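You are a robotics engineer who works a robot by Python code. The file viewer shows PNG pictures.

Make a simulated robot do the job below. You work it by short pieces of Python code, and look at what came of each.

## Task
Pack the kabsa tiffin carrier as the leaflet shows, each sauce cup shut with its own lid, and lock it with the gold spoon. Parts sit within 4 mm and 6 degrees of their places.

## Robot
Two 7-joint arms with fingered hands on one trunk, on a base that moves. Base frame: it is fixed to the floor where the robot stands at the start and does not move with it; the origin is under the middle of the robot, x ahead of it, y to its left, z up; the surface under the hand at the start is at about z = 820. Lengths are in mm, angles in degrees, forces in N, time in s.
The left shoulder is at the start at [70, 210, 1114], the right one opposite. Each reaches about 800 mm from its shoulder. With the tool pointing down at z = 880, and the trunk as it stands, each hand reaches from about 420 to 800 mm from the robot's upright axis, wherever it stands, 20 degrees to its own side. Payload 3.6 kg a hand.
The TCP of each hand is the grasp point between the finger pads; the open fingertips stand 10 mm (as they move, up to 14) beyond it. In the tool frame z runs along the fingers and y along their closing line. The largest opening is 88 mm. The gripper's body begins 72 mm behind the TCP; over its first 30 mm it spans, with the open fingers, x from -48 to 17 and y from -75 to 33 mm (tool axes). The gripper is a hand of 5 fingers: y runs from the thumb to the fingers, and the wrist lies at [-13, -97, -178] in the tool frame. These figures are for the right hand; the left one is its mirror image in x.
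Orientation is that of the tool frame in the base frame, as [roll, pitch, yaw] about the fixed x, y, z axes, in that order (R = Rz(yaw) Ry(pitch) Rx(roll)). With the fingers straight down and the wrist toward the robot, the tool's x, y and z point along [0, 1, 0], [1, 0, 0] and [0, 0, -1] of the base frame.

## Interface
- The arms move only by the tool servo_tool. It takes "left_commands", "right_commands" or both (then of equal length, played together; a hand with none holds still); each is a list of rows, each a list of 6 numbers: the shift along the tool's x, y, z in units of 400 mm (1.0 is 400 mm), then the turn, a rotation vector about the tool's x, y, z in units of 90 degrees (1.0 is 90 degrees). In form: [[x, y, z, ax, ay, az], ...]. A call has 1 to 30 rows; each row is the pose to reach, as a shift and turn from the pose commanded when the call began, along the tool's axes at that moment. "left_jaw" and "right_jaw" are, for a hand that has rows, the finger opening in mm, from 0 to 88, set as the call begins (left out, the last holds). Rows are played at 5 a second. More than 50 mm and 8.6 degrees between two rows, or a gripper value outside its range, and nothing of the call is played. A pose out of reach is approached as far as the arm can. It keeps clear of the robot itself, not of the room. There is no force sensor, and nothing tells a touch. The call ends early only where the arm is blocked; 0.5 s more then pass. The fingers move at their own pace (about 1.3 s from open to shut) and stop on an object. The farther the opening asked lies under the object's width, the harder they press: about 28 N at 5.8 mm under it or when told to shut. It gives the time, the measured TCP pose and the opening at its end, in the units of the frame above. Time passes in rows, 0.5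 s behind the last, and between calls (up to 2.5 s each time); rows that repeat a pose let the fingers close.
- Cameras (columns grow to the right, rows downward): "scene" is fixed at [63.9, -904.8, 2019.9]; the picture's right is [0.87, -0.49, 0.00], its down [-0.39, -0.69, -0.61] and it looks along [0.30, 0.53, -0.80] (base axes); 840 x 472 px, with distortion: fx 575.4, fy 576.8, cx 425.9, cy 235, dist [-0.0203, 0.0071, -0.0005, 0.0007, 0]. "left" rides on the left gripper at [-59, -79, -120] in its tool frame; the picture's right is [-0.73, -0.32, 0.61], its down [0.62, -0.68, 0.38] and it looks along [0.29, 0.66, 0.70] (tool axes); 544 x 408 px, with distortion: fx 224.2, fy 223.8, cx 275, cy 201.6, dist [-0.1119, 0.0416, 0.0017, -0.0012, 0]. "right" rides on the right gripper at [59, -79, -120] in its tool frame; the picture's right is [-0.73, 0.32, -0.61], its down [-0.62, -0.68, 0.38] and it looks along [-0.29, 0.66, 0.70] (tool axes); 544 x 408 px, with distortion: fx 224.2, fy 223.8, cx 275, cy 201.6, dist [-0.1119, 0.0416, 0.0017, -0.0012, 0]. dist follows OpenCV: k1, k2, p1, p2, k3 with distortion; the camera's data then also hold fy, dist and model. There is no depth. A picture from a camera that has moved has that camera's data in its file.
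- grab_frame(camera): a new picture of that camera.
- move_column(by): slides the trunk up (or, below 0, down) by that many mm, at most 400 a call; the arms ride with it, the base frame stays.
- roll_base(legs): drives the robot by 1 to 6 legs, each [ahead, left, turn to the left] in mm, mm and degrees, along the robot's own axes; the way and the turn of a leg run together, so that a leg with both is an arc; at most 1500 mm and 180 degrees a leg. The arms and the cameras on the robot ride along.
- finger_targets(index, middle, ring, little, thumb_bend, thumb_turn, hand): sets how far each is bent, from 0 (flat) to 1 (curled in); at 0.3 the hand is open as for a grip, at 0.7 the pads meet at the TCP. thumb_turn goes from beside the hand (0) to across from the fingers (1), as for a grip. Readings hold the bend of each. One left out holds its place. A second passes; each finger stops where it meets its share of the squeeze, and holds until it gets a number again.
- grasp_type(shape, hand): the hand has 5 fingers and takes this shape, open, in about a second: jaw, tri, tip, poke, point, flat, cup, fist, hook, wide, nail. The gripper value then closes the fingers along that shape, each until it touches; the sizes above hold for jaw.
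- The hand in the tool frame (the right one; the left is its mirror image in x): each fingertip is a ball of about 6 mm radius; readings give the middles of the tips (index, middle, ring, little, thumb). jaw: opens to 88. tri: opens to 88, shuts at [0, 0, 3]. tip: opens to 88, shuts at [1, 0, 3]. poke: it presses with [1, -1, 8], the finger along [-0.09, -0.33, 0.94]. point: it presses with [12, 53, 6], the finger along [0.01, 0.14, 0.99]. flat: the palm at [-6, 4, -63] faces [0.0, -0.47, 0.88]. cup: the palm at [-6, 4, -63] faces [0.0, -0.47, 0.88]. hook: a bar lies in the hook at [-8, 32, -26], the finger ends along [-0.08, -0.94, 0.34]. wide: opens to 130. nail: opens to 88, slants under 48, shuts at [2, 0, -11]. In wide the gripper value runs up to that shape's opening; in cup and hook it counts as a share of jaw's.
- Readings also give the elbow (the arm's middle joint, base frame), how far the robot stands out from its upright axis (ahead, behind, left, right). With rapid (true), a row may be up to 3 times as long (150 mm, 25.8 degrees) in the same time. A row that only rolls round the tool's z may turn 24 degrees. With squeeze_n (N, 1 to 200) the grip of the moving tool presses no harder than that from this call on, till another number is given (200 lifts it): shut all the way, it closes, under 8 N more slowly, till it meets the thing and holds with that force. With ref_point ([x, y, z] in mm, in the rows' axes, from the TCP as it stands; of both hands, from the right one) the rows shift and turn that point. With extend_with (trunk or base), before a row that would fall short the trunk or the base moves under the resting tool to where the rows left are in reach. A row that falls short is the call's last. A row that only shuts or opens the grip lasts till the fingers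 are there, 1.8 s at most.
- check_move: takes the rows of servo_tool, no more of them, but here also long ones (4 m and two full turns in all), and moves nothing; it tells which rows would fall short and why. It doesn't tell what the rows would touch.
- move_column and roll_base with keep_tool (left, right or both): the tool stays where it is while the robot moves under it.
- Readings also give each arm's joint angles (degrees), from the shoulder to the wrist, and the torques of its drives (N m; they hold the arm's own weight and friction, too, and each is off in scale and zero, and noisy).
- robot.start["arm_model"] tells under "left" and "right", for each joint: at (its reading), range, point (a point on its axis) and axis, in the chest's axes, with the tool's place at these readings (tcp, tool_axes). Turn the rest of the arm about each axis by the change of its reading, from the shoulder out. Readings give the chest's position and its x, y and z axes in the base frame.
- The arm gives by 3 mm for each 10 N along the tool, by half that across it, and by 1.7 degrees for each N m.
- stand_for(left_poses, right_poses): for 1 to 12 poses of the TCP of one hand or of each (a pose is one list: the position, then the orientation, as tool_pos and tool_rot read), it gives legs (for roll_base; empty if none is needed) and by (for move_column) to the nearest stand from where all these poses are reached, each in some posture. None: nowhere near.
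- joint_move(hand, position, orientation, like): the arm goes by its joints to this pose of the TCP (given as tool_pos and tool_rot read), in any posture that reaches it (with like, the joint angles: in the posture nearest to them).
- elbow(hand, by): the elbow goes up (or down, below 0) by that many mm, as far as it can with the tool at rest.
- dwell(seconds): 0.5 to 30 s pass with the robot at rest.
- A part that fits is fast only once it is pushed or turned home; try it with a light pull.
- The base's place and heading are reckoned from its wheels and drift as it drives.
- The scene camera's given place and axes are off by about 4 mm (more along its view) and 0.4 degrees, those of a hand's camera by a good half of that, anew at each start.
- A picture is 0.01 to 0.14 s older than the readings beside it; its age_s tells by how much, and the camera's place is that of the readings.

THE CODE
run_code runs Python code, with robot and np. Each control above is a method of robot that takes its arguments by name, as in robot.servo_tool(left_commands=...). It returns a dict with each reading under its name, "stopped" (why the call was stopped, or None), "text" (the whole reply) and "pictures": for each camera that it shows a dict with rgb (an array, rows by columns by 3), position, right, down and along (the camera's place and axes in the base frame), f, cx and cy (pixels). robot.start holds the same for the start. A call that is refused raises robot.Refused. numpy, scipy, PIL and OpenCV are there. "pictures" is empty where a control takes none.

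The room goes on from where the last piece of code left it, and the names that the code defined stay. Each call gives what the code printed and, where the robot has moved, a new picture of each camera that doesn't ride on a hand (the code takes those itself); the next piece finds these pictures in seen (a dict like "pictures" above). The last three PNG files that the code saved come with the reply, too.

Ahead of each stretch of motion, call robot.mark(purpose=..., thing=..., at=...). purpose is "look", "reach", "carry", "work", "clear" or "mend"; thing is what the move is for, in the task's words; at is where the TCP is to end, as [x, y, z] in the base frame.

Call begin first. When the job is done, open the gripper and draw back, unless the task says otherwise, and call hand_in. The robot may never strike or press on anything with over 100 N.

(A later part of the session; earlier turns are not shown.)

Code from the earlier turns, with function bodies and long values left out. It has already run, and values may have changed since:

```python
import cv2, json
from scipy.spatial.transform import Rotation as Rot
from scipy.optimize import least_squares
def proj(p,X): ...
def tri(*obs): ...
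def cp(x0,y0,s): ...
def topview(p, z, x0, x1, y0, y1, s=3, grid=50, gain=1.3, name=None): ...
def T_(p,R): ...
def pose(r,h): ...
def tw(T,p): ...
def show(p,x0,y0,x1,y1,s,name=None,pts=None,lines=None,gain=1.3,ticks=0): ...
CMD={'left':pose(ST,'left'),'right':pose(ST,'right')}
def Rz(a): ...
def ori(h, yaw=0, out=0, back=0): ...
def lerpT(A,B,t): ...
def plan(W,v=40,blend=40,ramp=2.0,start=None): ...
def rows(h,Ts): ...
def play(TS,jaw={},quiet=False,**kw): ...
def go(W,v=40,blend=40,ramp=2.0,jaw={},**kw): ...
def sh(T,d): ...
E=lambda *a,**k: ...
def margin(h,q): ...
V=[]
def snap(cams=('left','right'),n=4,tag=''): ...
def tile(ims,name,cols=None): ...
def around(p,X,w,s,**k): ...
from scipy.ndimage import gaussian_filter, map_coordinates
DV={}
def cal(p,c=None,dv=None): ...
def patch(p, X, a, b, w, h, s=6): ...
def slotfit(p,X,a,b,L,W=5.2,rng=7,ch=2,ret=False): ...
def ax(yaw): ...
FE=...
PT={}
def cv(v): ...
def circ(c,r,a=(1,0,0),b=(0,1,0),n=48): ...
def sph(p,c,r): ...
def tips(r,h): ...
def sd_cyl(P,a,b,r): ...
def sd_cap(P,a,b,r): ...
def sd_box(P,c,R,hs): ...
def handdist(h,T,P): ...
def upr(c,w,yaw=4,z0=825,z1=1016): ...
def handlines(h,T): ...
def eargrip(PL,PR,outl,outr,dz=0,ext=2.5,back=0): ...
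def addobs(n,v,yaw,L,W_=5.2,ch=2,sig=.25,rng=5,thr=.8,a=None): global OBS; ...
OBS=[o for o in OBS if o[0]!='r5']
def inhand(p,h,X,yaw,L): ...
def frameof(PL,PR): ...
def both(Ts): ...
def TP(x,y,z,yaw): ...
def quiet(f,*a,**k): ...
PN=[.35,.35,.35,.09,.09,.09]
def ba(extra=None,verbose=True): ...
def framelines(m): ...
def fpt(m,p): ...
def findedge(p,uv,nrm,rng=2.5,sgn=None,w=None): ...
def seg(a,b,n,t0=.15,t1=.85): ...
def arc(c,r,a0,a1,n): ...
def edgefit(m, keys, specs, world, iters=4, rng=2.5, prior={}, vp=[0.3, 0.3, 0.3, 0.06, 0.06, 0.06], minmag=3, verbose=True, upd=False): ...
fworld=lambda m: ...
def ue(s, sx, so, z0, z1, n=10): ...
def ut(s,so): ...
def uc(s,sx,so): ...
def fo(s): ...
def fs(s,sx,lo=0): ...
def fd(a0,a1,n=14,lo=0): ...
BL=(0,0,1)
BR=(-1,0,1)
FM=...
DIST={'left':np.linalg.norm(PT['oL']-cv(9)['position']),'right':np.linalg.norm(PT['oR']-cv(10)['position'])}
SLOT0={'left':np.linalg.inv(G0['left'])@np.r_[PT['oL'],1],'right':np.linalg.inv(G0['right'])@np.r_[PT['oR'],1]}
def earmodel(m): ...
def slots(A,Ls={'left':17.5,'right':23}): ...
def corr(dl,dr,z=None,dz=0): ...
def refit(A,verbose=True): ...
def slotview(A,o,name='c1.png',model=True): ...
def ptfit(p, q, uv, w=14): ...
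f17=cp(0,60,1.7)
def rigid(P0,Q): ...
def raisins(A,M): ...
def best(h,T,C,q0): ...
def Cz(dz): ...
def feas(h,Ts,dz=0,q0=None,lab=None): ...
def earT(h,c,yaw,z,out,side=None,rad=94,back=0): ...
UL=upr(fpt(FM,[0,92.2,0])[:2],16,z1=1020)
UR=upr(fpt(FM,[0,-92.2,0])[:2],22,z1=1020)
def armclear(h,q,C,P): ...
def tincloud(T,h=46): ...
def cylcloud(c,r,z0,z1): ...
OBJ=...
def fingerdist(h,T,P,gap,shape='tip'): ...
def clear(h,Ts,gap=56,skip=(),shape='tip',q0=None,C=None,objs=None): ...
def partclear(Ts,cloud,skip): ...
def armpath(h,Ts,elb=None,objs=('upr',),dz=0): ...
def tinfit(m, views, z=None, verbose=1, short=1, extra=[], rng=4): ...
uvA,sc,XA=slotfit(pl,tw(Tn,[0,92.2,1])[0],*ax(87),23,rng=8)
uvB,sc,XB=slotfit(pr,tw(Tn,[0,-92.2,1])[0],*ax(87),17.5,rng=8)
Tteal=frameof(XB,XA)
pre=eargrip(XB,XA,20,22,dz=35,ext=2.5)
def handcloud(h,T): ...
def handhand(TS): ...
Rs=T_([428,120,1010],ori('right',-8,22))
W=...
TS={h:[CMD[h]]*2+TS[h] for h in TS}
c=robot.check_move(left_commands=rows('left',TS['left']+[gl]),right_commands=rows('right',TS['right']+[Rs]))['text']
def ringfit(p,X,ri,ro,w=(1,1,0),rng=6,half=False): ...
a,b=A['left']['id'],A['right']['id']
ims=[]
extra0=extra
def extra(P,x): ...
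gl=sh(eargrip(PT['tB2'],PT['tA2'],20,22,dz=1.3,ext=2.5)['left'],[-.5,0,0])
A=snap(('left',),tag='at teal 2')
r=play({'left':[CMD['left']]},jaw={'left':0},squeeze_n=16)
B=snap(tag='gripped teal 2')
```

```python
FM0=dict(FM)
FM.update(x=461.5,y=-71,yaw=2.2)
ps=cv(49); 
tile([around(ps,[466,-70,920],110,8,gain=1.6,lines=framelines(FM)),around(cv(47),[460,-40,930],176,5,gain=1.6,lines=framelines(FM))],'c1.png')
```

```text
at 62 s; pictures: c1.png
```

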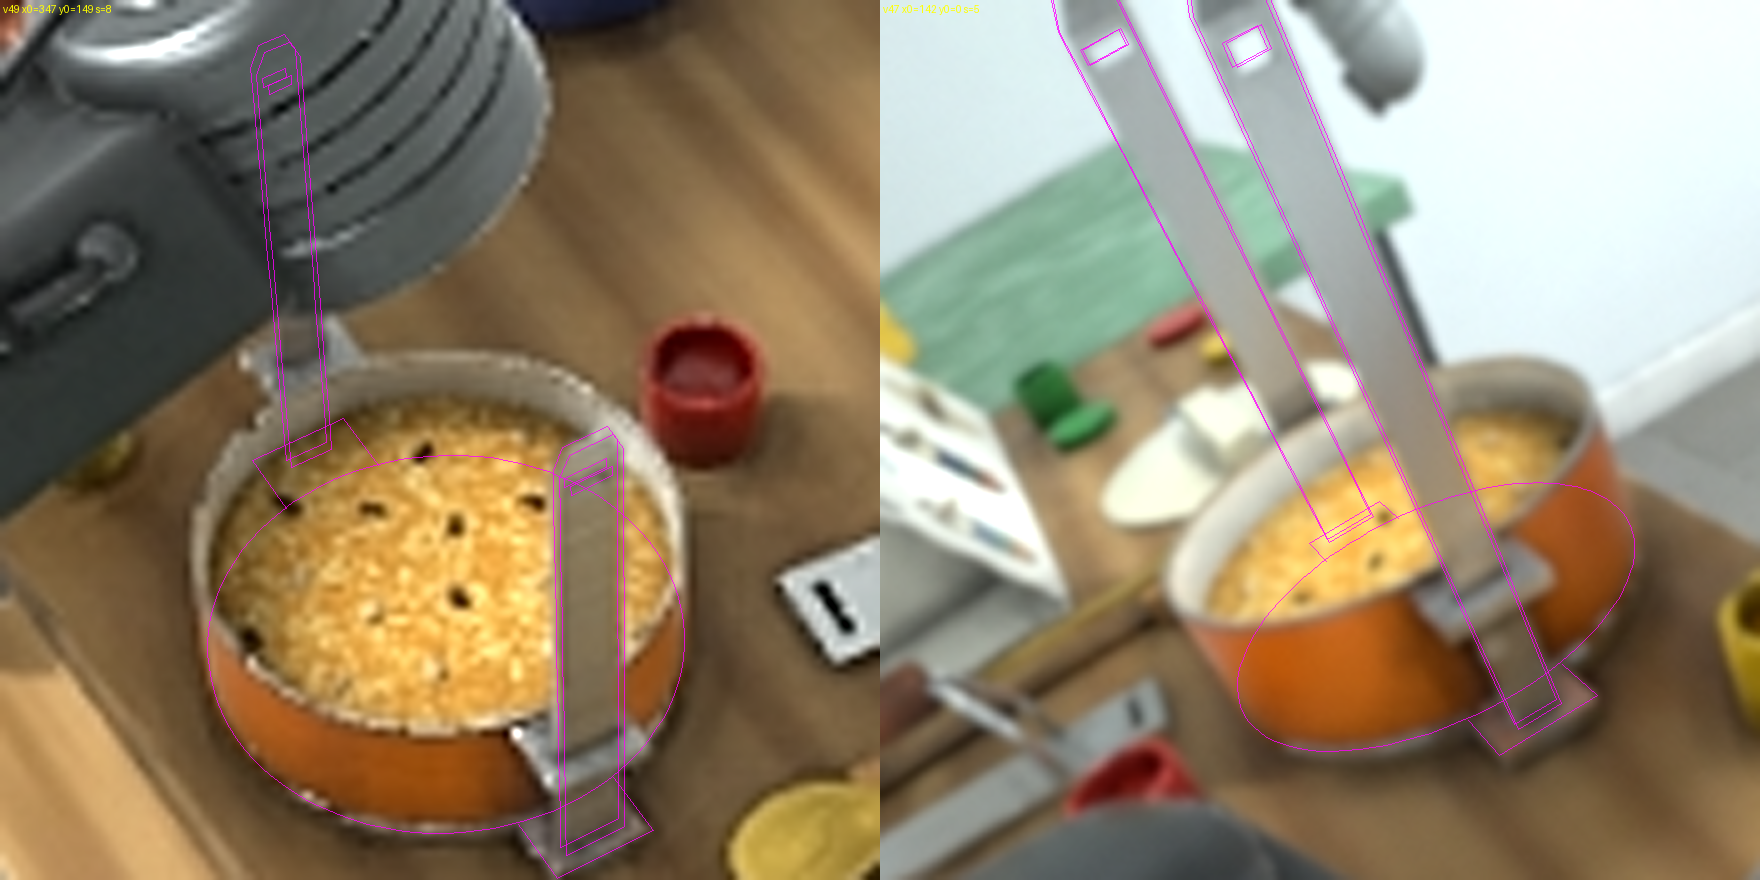

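```python
GR=(1,1,1)
def hole(s,k):   # k: 0 top,1 bottom,2 -x,3 +x ; mid-thickness
    def fn(m):
        w=m['hl' if s>0 else 'hr']; y=s*m['d']; z0=m['zh']-m['hh']; z1=m['zh']+m['hh']
        return [seg([-w,y,z1],[w,y,z1],4,.3,.7),seg([-w,y,z0],[w,y,z0],4,.3,.7),seg([-w,y,z0],[-w,y,z1],2,.4,.6),seg([w,y,z0],[w,y,z1],2,.4,.6)][k]
    return fn
sp=[(47,ue(1,1,1,975,1008),GR,.2),(47,ue(1,-1,-1,975,1008),GR,.2),(47,ue(-1,1,-1,992,1008),GR,.2),(47,ue(-1,-1,-1,985,1008),GR,.2)]+[(47,hole(s,k),GR,.2) for s in (1,-1) for k in range(4)]
sp+=[(49,ue(-1,1,1,935,965),BR,.2),(49,ue(-1,-1,-1,935,965),BL,.2),(49,ue(1,1,-1,880,895,4),BL,.3),(49,fo(-1),BL,.3)]
FM.update(zh=1002.5,hh=2.8)
FM,dv=edgefit(FM,['x','y','yaw','zh','hh','hl','hr'],sp,fworld,vp=[.2,.2,.2,.04,.04,.04],verbose=2)
Q=[];P0=[]
M=TP(FM['x'],FM['y'],872.3,FM['yaw'])@np.linalg.inv(frameof(PT['oL'],PT['oR']))
for n in ('r2','r3','r4','r7','r6'):
    X=tw(M,PT[n])[0]; print(n,[(v,np.round(slotfit(cv(v),X,*ax(0),4.5,4.5,rng=5,ch=0)[2]-X,1)[:2].tolist()) for v in (48,49)])
def setframe():
    global UL,UR
    UL=upr(fpt(FM,[0,92.2,0])[:2],16,FM['yaw'],z1=1020); UR=upr(fpt(FM,[0,-92.2,0])[:2],22,FM['yaw'],z1=1020); OBJ['upr']=np.r_[UL,UR]
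    OBJ['orange']=tincloud(TP(FM['x'],FM['y'],872.5,FM['yaw']))
setframe()
for c in ((445,218),(435,218),(445,205),(455,215)):
    for yw in (0,-8,-15):
        T=earT('right',c,yw,861,22); print(c,yw,{k:round(v) for k,v in handdist('right',T,UL).items()},feas('right',[T],40),feas('left',[earT('left',c,yw,861,20)],40))
```

```text
{'x': '461.53~1.16', 'y': '-67.63~3.26', 'yaw': '1.82~0.12', 'zh': '1003.48~0.53', 'hh': '2.87~0.07', 'hl': '3.50~0.13', 'hr': '10.53~0.33'}
['0:v47:8:0.50', '1:v47:9:-0.91', '2:v47:10:0.05', '3:v47:9:-0.20', '4:v47:4:-0.00', '5:v47:4:-0.08', '6:v47:2:0.05', '7:v47:2:0.08', '8:v47:4:0.00', '9:v47:4:0.14', '10:v47:1:2.27', '11:v47:2:0.09', '12:v49:10:0.13', '13:v49:10:-0.18', '14:v49:3:0.01', '15:v49:8:-0.08']
r2 [(48, [0.6, -3.6]), (49, [0.6, -0.2])]
r3 [(48, [0.6, -3.4]), (49, [0.5, 1.5])]
r4 [(48, [0.4, -3.8]), (49, [0.4, -0.5])]
r7 [(48, [0.4, -3.2]), (49, [-0.0, 0.9])]
r6 [(48, [-0.4, -3.4]), (49, [0.4, -0.1])]
(445, 218) 0 {'wrist': 46, 'flange': 35, 'palm': 16, 'cam': 120} 0:m18 0:m25
(445, 218) -8 {'wrist': 72, 'flange': 58, 'palm': 19, 'cam': 137} 0:m11 0:m31
(445, 218) -15 {'wrist': 94, 'flange': 79, 'palm': 24, 'cam': 152} 0:m10 0:m36
(435, 218) 0 {'wrist': 56, 'flange': 44, 'palm': 18, 'cam': 127} 0:m17 0:m23
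(435, 218) -8 {'wrist': 82, 'flange': 67, 'palm': 20, 'cam': 144} 0:m10 0:m29
(435, 218) -15 {'wrist': 104, 'flange': 88, 'palm': 31, 'cam': 158} 0:m10 0:m34
(445, 205) 0 {'wrist': 45, 'flange': 30, 'palm': 4, 'cam': 110} 0:m19 0:m23
(445, 205) -8 {'wrist': 69, 'flange': 53, 'palm': 6, 'cam': 127} 0:m11 0:m29
(445, 205) -15 {'wrist': 91, 'flange': 73, 'palm': 15, 'cam': 142} 0:m11 0:m35
(455, 215) 0 {'wrist': 36, 'flange': 25, 'palm': 11, 'cam': 111} 0:m19 0:m26
(455, 215) -8 {'wrist': 62, 'flange': 48, 'palm': 15, 'cam': 128} 0:m12 0:m32
(455, 215) -15 {'wrist': 84, 'flange': 69, 'palm': 17, 'cam': 143} 0:m11 0:m38
at 62 s; pictures: none, as the robot has not moved
```

```python
FM['y']=-70.5; FM['hr']=7.; setframe()
Tteal=frameof(PT['tB2'],PT['tA2']); RL=np.linalg.inv(Tteal)@CMD['left']; y0_=Rot.from_matrix(Tteal[:3,:3]).as_euler('xyz',degrees=True)[2]
k=np.r_[.3,.7,np.ones(11),.7,.3]; s=np.cumsum(k)/k.sum(); c0=Tteal[:3,3]; c1=np.array([445,218,c0[2]])
TT=[T_(c0+(c1-c0)*min(1,1.5*t),Rz(y0_+(-4-y0_)*t)) for t in s]
Rpre=earT('right',(445,218),-6,915,22)
TS={'left':[T@RL for T in TT],'right':[lerpT(CMD['right'],Rpre,np.clip((t-.3)/.7,0,1)**2*(3-2*np.clip((t-.3)/.7,0,1))) for t in s]}
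partclear(TT,tincloud(np.eye(4),40),['teal']); clear('left',TS['left'],gap=34,skip=['teal']); clear('right',TS['right'],gap=52,skip=['teal']); handhand(TS)
c=robot.check_move(left_commands=rows('left',TS['left']),right_commands=rows('right',TS['right']))['text']; print(c[:200])
if 'every row' in c:
    robot.mark(purpose='work',thing='teal stew tin (half turn)',at=TS['left'][-1][:3,3].tolist())
    r=play(TS); print(r['left_fingertips'][::4],r['right_elbow'])
    A=snap(('left','right','scene'),tag='turned 2')
    tile([show(cal(A[h]),0,0,544,408,1.7,pts=tw(TT[-1],[[0,92.2,0],[0,-92.2,0]]),lines=[tw(TT[-1],circ([0,0,1],77))]+framelines(FM)) for h in ('left','right')],'c1.png',2)
```

```text
55:blue 55:blue 51:blue 49:blue 50:blue 53:blue 58:blue 48:yellow 38:yellow 32:yellow 33:yellow 33:yellow 32:yellow 33:yellow 34:yellow
left 17:curl/blue 17:curl/blue 14:curl/blue 11:curl/blue 11:curl/blue 15:curl/blue 24:curl/blue . . . . . . . .
right . . . . . . . . 21:palm/upr 20:palm/upr 20:palm/upr 21:palm/upr 21:palm/upr 21:palm/upr 21:palm/upr
[111, 119, 130, 141, 152, 160, 165, 169, 173, 175, 169, 155, 142, 134, 131]
every row is in reach
left fingertips at the last pose, as now bent (base frame): [[473.0, 308.0, 858.0], [452.0, 335.0, 900.0], [450.0, 350.0, 901.0], [450.0, 360.0, 903.0], [433.0, 313.0, 859.0]]
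ri
t 65.8 stopped None chest [3.1, 1.8, 1153.1]
  left [454.  312.1 861.1] err [ 2.4  0.  -0.1] [-0.42, -0.25, -0.2] gap 27.4 q [105.0, 85.0, -131.0, 117.0, 71.0, -25.0, 42.0]
  right [433.5 123.8 913.8] err [-1.7 -0.7 -1.2] [-0.2, 0.02, -0.2] gap 53.4 q [103.0, 3.0, -116.0, 113.0, 46.0, -67.0, 141.0]
[[-3.1, 20.8, 4.5], [-3.0, -19.6, 2.4]] [373.4, -198.1, 1212.3]
at 66 s; pictures: scene, c1.png
```

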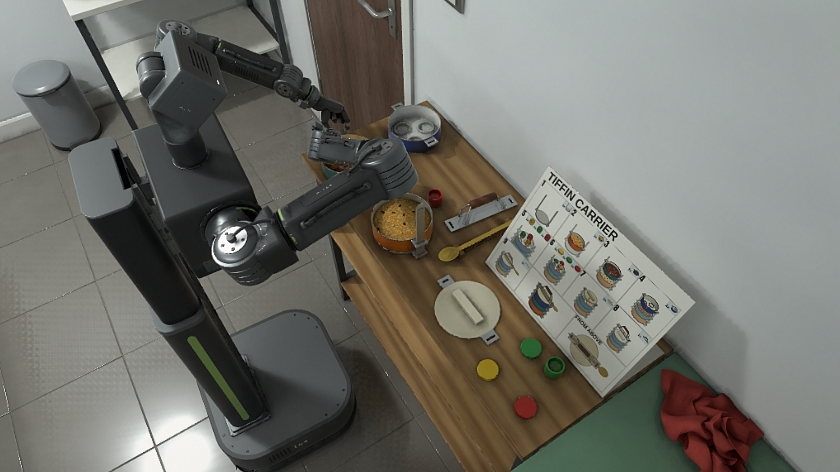

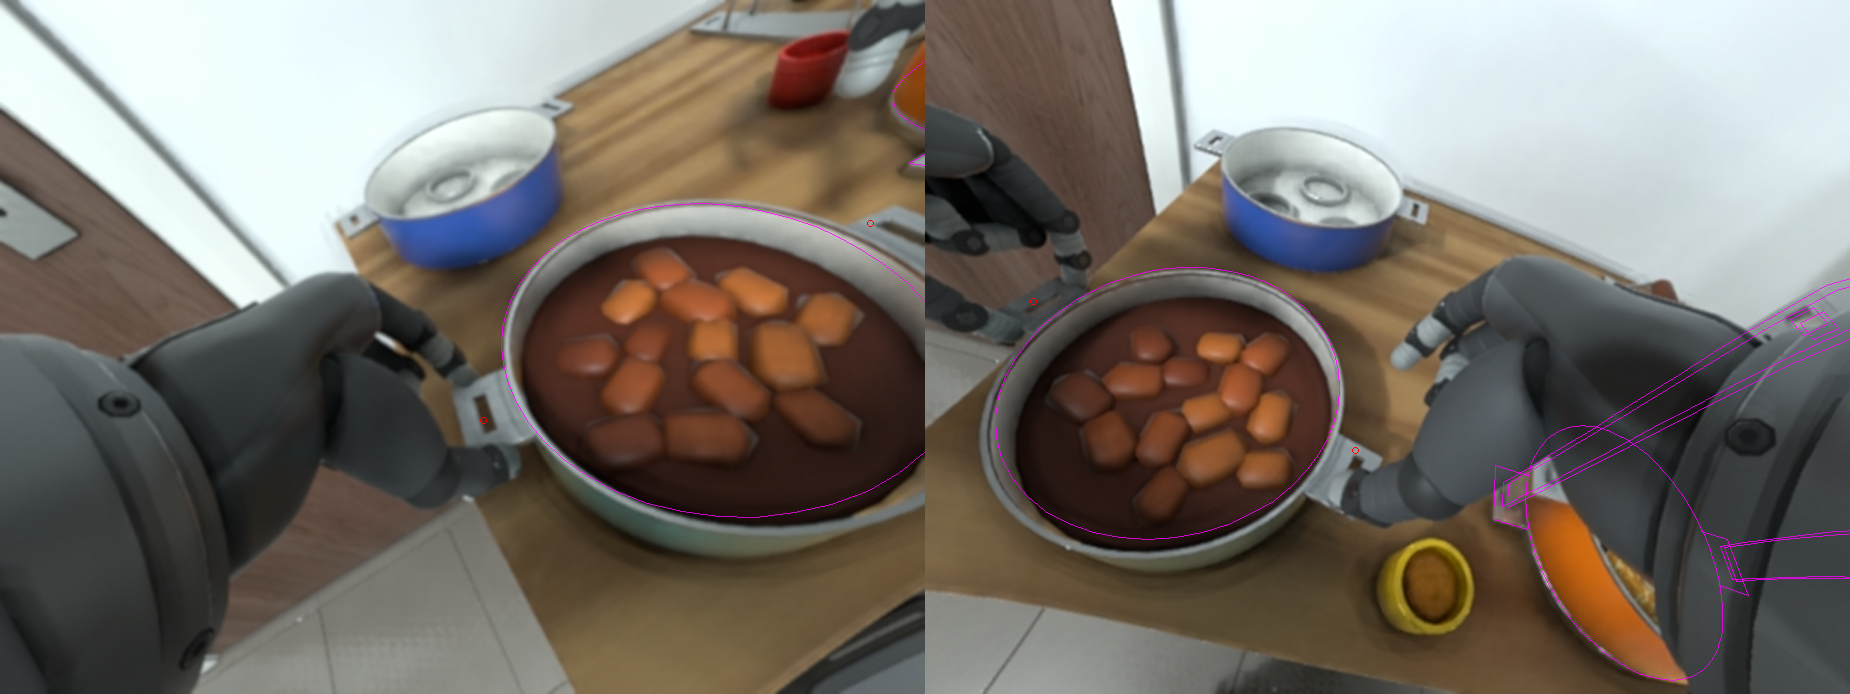

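```python
pl,pr=cal(A['left']),cal(A['right'])
XB=tri((pl,f17(484,413+0)if False else cp(0,0,1.7)(484,413)),(pr,cp(0,0,1.7)(1044-925,298)))
print(XB)
tile([topview(pr,860,395,455,95,160,8,grid=10),topview(pl,860,395,455,95,160,8,grid=10),topview(pl,860,425,485,278,343,8,grid=10),topview(pr,860,425,485,278,343,8,grid=10),
   around(cal(B['left']),pose(B['left']['rd'],'left')[:3,3],104,5,gain=1.5),around(pl,pose(r,'left')[:3,3],104,5,gain=1.5)],'c1.png',3)
def tw6(m): return T_([m['x'],m['y'],m['z']],Rot.from_euler('xyz',[m['rx'],m['ry'],m['yaw']],degrees=True).as_matrix())
m=dict(x=440,y=220,z=860,rx=0,ry=0,yaw=-11,R=77.2)
rim=lambda a0,a1:(lambda m:arc([0,0,1.2],m['R'],a0,a1,14))
sp=[(pl['id'],rim(-55,70),BL,.3),(pl['id'],rim(125,200),BL,.3),(pr['id'],rim(-65,65),BL,.3),(pr['id'],rim(115,240),BL,.3)]
m,_=edgefit(m,['x','y','z','rx','ry','R'],sp,tw6,rng=3,vp=[.01]*6,verbose=2)
tile([show(p,0,100,544,408,1.7,lines=[tw(tw6(m),circ([0,0,1.2],m['R']))]) for p in (pl,pr)],'c2.png')
```

```text
(array([455.3, 308.3, 859.3]), array([0.5, 0.5]))
{'x': '442.80~0.30', 'y': '217.54~0.20', 'z': '859.77~0.36', 'rx': '-0.02~0.27', 'ry': '1.70~0.34', 'R': '79.20~0.24'}
['0:v53:11:0.13', '1:v53:6:0.01', '2:v54:14:-0.06', '3:v54:12:-0.09']
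at 66 s; pictures: c1.png, c2.png
```

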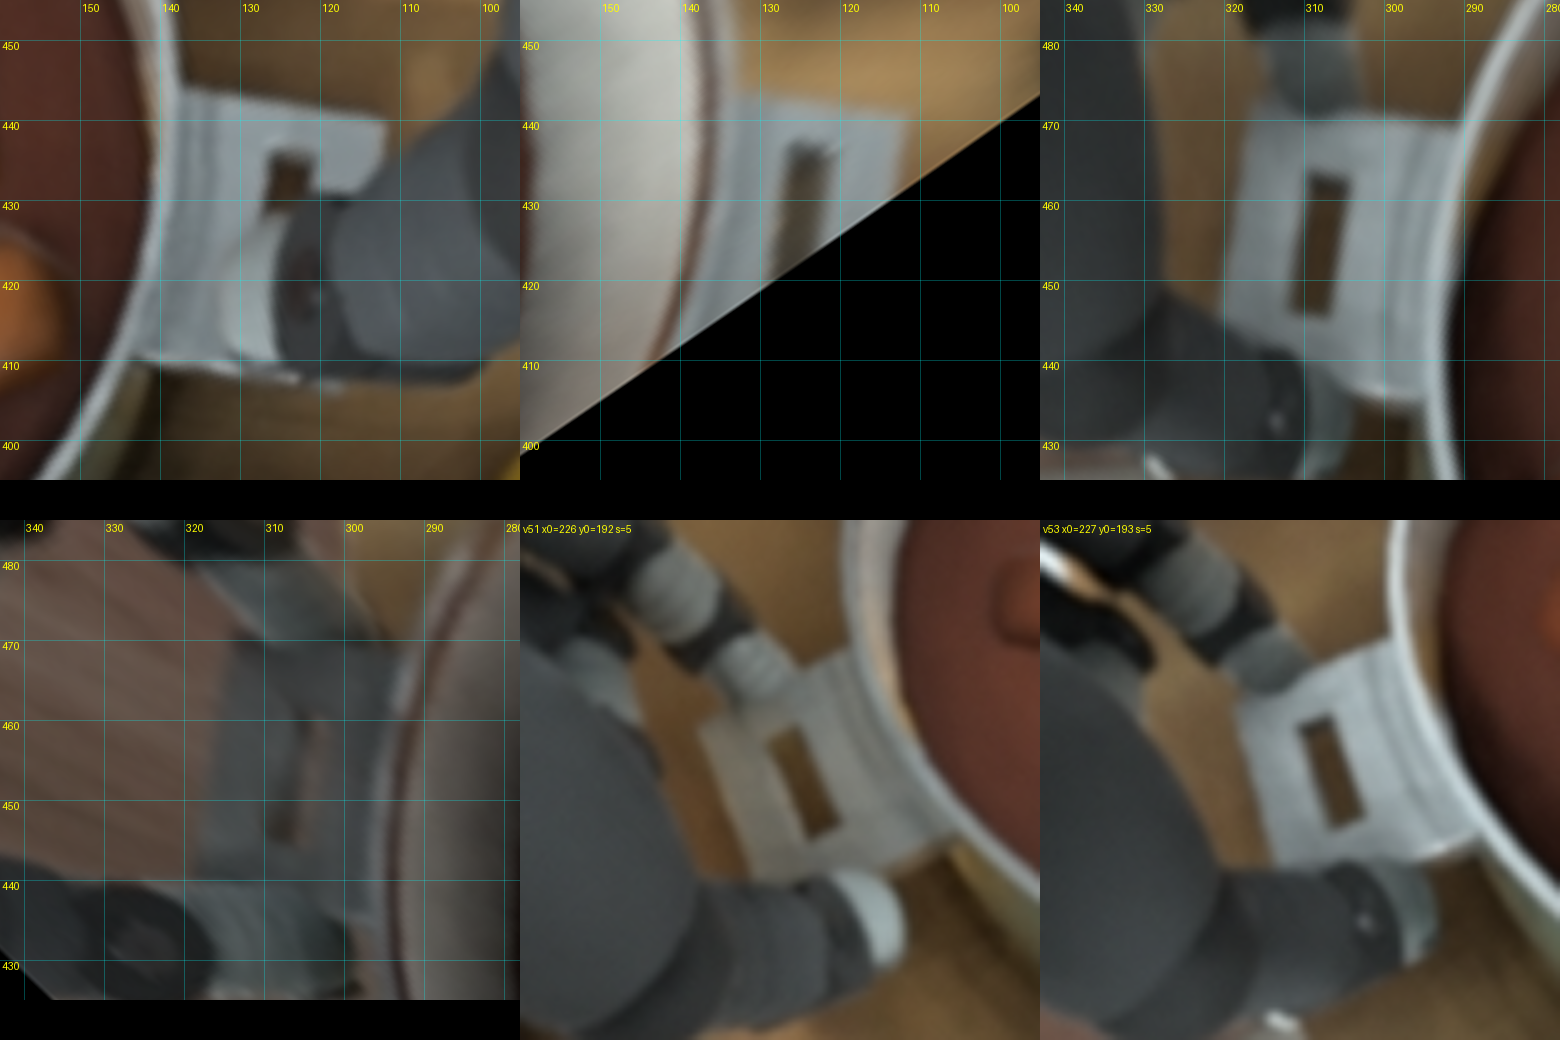

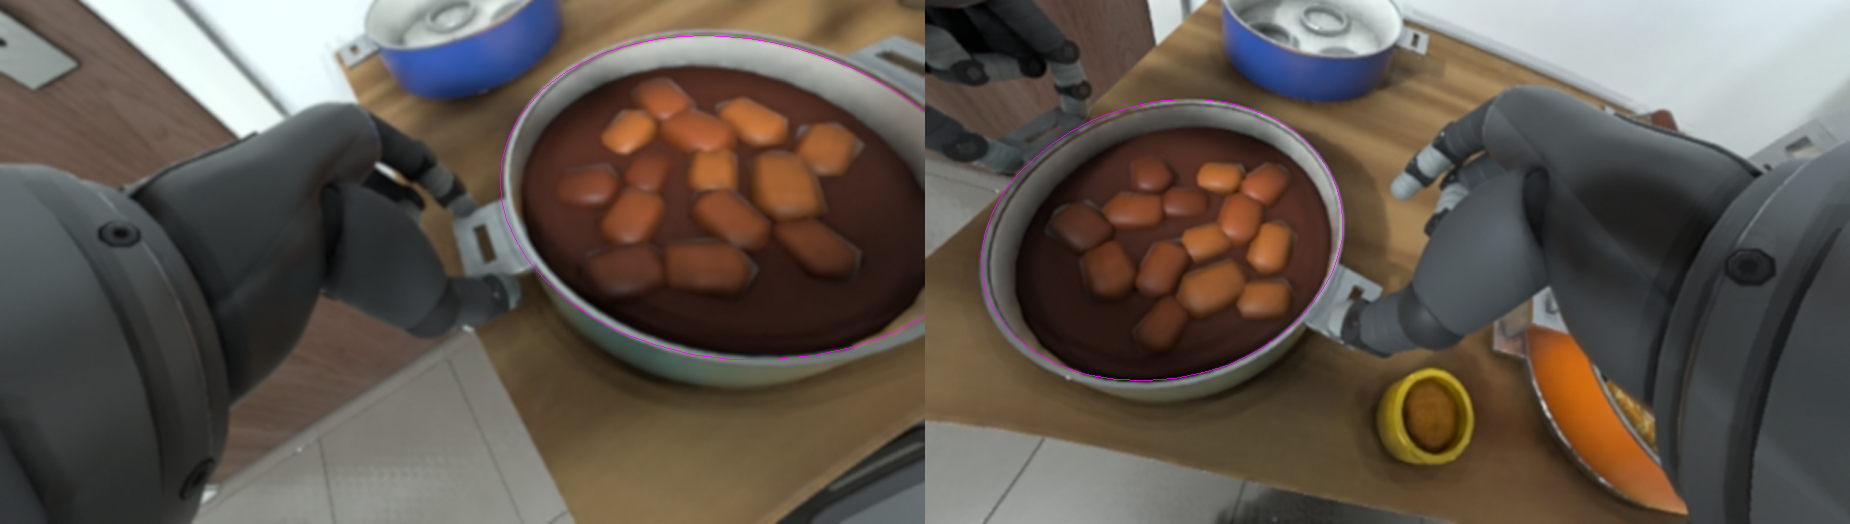

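```python
XB=np.array([454.5,307.9,859.8]); XA=np.array([425.3,125.5,859.8])
gr=sh(eargrip(XB,XA,20,22,dz=1.3,ext=2.5)['right'],[.7,.3,.3])
robot.mark(purpose='reach',thing='teal stew tin',at=gr[:3,3].tolist())
r=go({'right':[sh(gr,[0,0,20]),gr]},v=15,blend=10)
r=play({'right':[CMD['right']]},jaw={'right':0},squeeze_n=16); print(r['right_fingertips'][::4],r['right_elbow'])
B=snap(tag='gripped teal 3')
tile([around(cal(B[h]),pose(r,h)[:3,3],130,5,gain=1.5) for h in ('left','right')],'c1.png')
def measure_ears(B,XL,XR):
    o={}
    yaw=np.degrees(np.arctan2(-(XL-XR)[0],(XL-XR)[1]))
    for h,X,L in (('left',XL,17.5),('right',XR,23)):
        p=cal(B[h]); uv,sc,Y=slotfit(p,X,*ax(yaw),L,rng=5); o[h]=Y
        DIST[h]=np.linalg.norm(Y-p['position']); SLOT0[h]=np.linalg.inv(CMD[h])@np.r_[Y,1]
        print(h,np.round(uv,1),round(sc,2),Y,'in tool',(np.linalg.inv(pose(B[h]['rd'],h))@np.r_[Y,1])[:3])
    print(np.linalg.norm(o['left']-o['right'])); return o
o=measure_ears(B,XB,XA)
```

```text
t 67.4 stopped None chest [3.2, 1.9, 1153.0]
  right [425.6 125.3 859.5] err [-0.   2.  -1.9] [0.0, -0.0, -0.3] gap 53.4 q [96.0, -0.0, -120.0, 111.0, 39.0, -70.0, 148.0]
t 69.3 stopped None chest [3.4, 1.7, 1153.0]
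  right [426.1 125.4 859.6] err [ 0.5  2.1 -1.8] [-0.0, -0.0, -0.4] gap 25.5 q [96.0, -1.0, -120.0, 111.0, 39.0, -70.0, 148.0]
[[0.2, 19.5, 3.0], [1.7, -21.3, 2.6]] [376.3, -181.0, 1170.2]
left [283.8 243.9] 0.95 [454.1 308.9 859.8] in tool [-2.3  0.1  2.3]
right [268.6 241.5] 0.92 [426.  124.6 859.8] in tool [-0.7  0.  -0.5]
186.45956391875046
at 69 s; pictures: scene, c1.png
```

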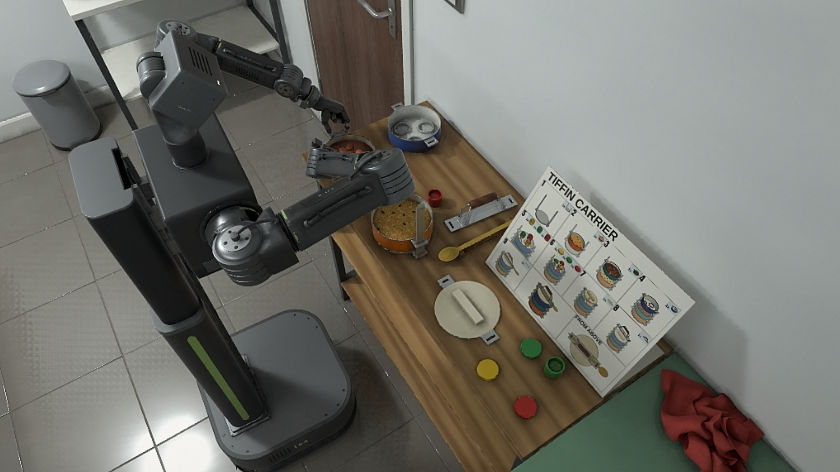

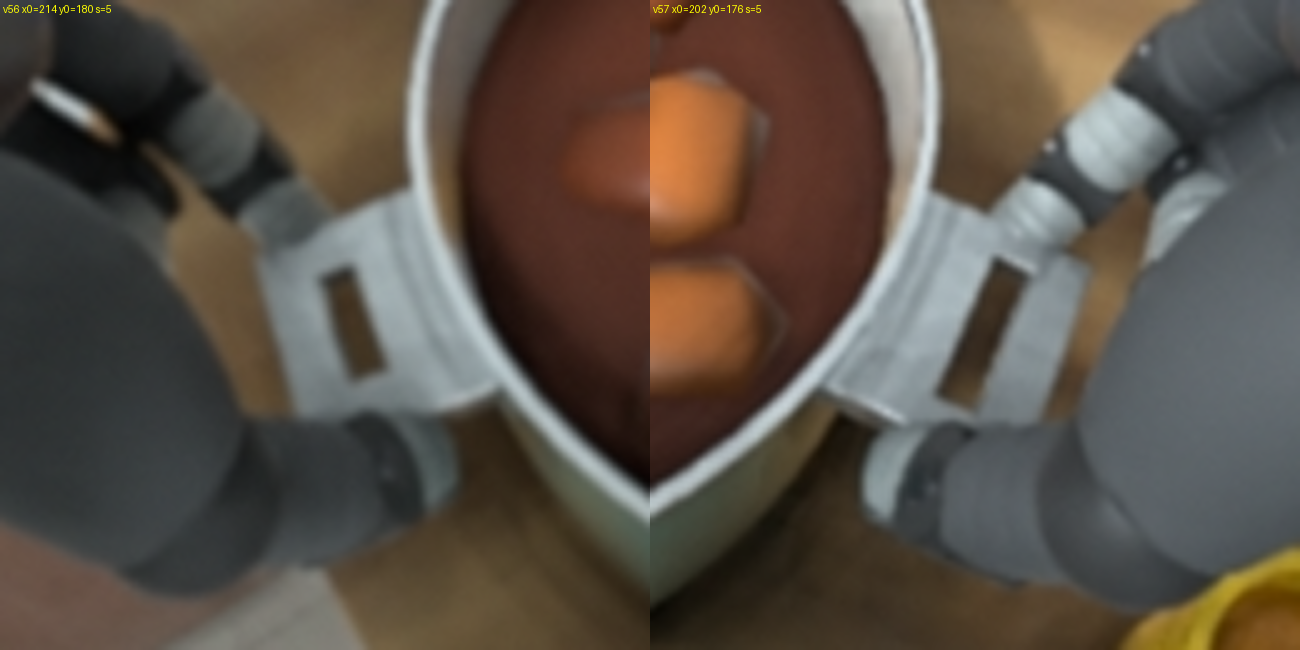

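```python
robot.mark(purpose='carry',thing='teal stew tin',at=[464,-163,915])
G0={h:CMD[h].copy() for h in CMD}
u=(XB-XA)/np.linalg.norm(XB-XA)
PLc=G0['left'][:3,3]-3.3*u; PRc=G0['right'][:3,3]+1.5*u; PLc[2]=PRc[2]=859.8
Tt0=frameof(PLc,PRc); REL={h:np.linalg.inv(Tt0)@G0[h] for h in G0}; print(np.linalg.norm(PLc-PRc))
r=go({h:[sh(G0[h],[0,0,18])] for h in G0},v=8)
C_=snap(n=2,tag='lifted teal 3')
d=[ptfit(B['left'],C_['left'],(290,245)),ptfit(B['right'],C_['right'],(262,243))]; print(d)
x0,y0=Tt0[:2,3]; FC=[FM['x'],FM['y']-1]; FY=FM['yaw']
Ts=[TP(x0,y0,1045,-7),TP(x0+6,y0-70,1080,-3),TP(*FC,1080,FY),TP(*FC,1045,FY)]
TS=plan(both(Ts),v=32,blend=[35,35,15,0],ramp=3)
for h in TS: clear(h,TS[h],gap=34,skip=['teal'])
partclear([T@np.linalg.inv(REL['left']) for T in TS['left']],tincloud(np.eye(4),40),['teal'])
c=robot.check_move(left_commands=rows('left',TS['left']),right_commands=rows('right',TS['right']))['text']; print(c[:200])
if 'every row' in c and max(np.abs(x[0]).max() for x in d)<2.5:
    r=play(TS)
    A=snap(('left','right','scene'),tag='teal over')
    tile([show(cal(A[h]),0,60,544,408,1.7,lines=framelines(FM)) for h in ('left','right')],'c1.png',2)
```

```text
185.71472981153582
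t 70.5 stopped None chest [3.2, 2.3, 1152.6]
  left [452.4 312.1 877.7] err [ 0.8  0.  -1.5] [-0.4, 0.03, -0.3] gap 26.7 q [106.0, 86.0, -128.0, 118.0, 74.0, -28.0, 40.0]
  right [426.2 125.2 875.3] err [ 0.6  1.9 -4.1] [-0.11, -0.08, -0.14] gap 25.1 q [99.0, 0.0, -119.0, 112.0, 42.0, -70.0, 148.0]
[(array([1., 0.]), 0.99), (array([-0.2,  0.6]), 0.99)]
left . . . . . . . . . . . . . . . . . . 21:index/upr
right 20:palm/upr 20:palm/upr 20:palm/upr 20:palm/upr . . . . . . . . . . . . . 24:index/upr 19:index/upr
39:yellow 51:yellow 62:yellow 80:yellow 90:upr 90:upr 83:upr 71:upr 58:upr 33:upr 20:upr 35:upr 60:upr 59:upr 34:upr 20:upr 14:upr 13:upr 13:upr
every row is in reach
left fingertips at the last pose, as now bent (base frame): [[479.0, 26.0, 1044.0], [456.0, 49.0, 1091.0], [451.0, 64.0, 1091.0], [449.0, 74.0, 1091.0], [439.0, 20.0, 1045.0]]
ri
t 74.8 stopped None chest [2.7, -1.5, 1156.5]
  left [ 457.7   22.3 1046.4] err [-0.8 -2.3 -0. ] [-0.01, 0.09, -0.48] gap 26.6 q [114.0, 37.0, -103.0, 129.0, 64.0, -68.0, 112.0]
  right [ 463.4 -167.9 1045.6] err [-1.1 -2.1 -1. ] [0.3, 0.0, -0.45] gap 24.8 q [120.0, 68.0, -113.0, 132.0, 74.0, -53.0, 78.0]
at 75 s; pictures: scene, c1.png
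```

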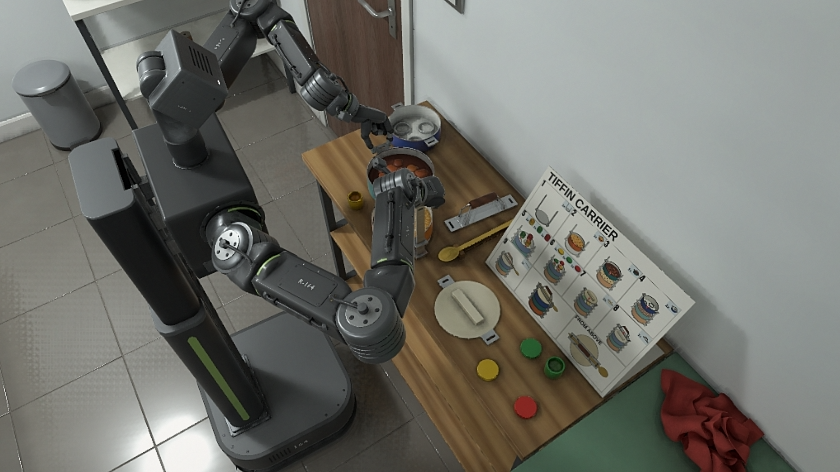

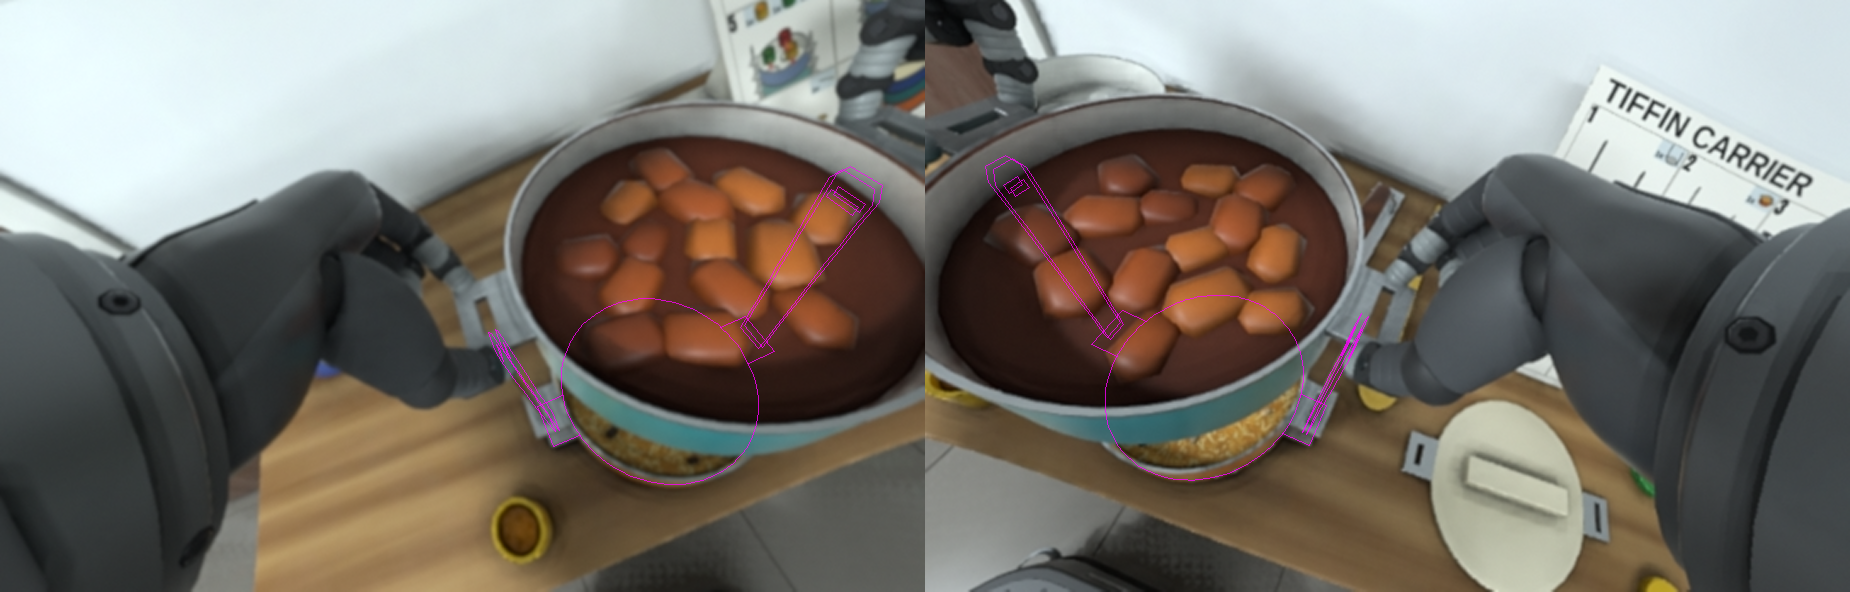

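```python
def anchor(v,obs):
    # small pose correction of view v from known points
    def f(d): return np.r_[np.concatenate([(proj(cal(V[v],None,d),X)[0]-uv)/.3 for X,uv in obs]),d/PN]
    DV[v]=least_squares(f,np.zeros(6)).x; return np.round(DV[v],2).tolist()
a,b=A['left']['id'],A['right']['id']
print(anchor(a,[(PT['ycup'],ringfit(cv(a),PT['ycup'],15.7,20)[0])]))
print(anchor(b,[(PT[n],slotfit(cv(b),PT[n],*ax(4),FE[n][2],rng=5)[0]) for n in ('cL','cR')]))
def earlines(T,Ls=(17.5,23)):
    L=[]
    for s,l_ in zip((1,-1),Ls):
        L.append([[-17.3,s*77,1],[-17.3,s*103,1],[17.3,s*103,1],[17.3,s*77,1]])
    return [tw(T,x) for x in L]
OL=lambda z=872.5:earlines(TP(FM['x'],FM['y'],z,FM['yaw']))
tile([around(cal(A[h]),fpt(FM,[0,s*92,910]),70,11,lines=(framelines(FM)+OL()) if k else None,gain=1.7) for k in (1,0) for h,s in (('left',1),('right',-1))],'c1.png',2)
o=slots(A)
```

```text
[0.09, -0.02, 0.01, 0.01, 0.03, -0.02]
[-0.03, 0.04, -0.02, -0.02, -0.01, 0.01]
left uv [285.02, 244.82] 0.91 in frame [-0.19, -2.8, 1044.73] stereo 0.82 [0.63, -2.55, 1042.63] [0.3 0.3]
right uv [267.29, 242.29] 0.86 in frame [-1.21, -3.69, 1043.16] stereo 0.20 [1.07, -3.83, 1042.16] [1.4 1.4]
at 75 s; pictures: c1.png
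```

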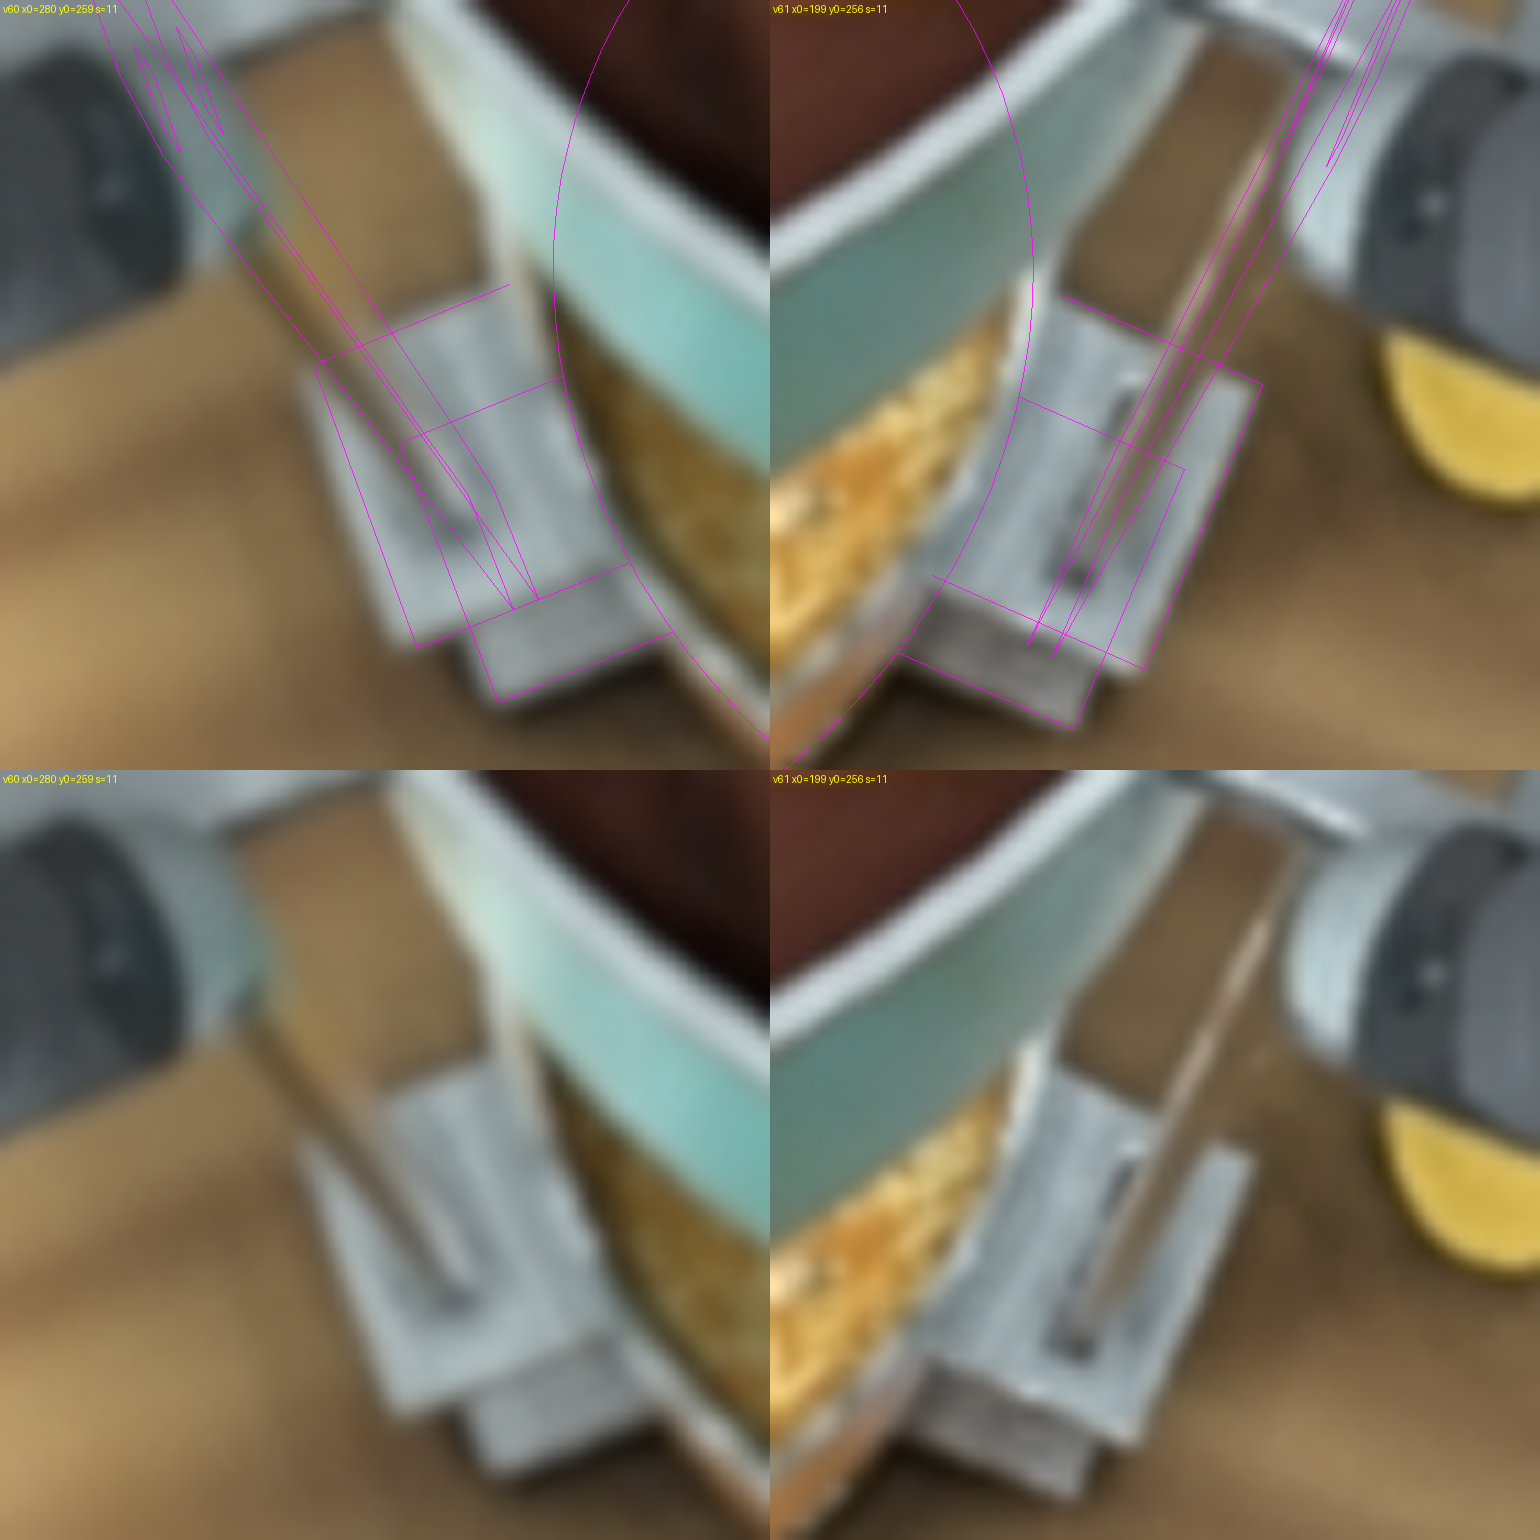

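```python
FM['y']+=.3; setframe()
r=go(corr([-.3,3.5],[.3,3.5],dz=-18.5),v=9)
A=snap(tag='teal over2')
a,b=A['left']['id'],A['right']['id']
anchor(a,[(PT['ycup'],ringfit(cv(a),PT['ycup'],15.7,20)[0])]); anchor(b,[(PT[n],slotfit(cv(b),PT[n],*ax(4),FE[n][2],rng=5)[0]) for n in ('cL','cR')])
o=slots(A); slotview(A,o)
```

```text
t 76.0 stopped None chest [2.9, -1.3, 1156.5]
  left [ 458.6   26.5 1028.3] err [ 0.5 -1.6  0.4] [-0.11, 0.08, -0.16] gap 26.1 q [111.0, 38.0, -104.0, 130.0, 60.0, -68.0, 114.0]
  right [ 462.9 -163.7 1024.6] err [-1.8 -1.4 -3.5] [0.11, -0.46, -0.12] gap 24.7 q [117.0, 68.0, -114.0, 132.0, 69.0, -52.0, 80.0]
left uv [284.55, 245.19] 0.92 in frame [-1.31, 1.16, 1025.8] stereo 0.83 [-0.57, 1.33, 1024.52] [0. 0.]
right uv [267.63, 242.49] 0.85 in frame [-1.41, 0.01, 1024.69] stereo 0.24 [1.33, -0.22, 1022.46] [1.2 1.2]
at 76 s; pictures: scene, c1.png
```

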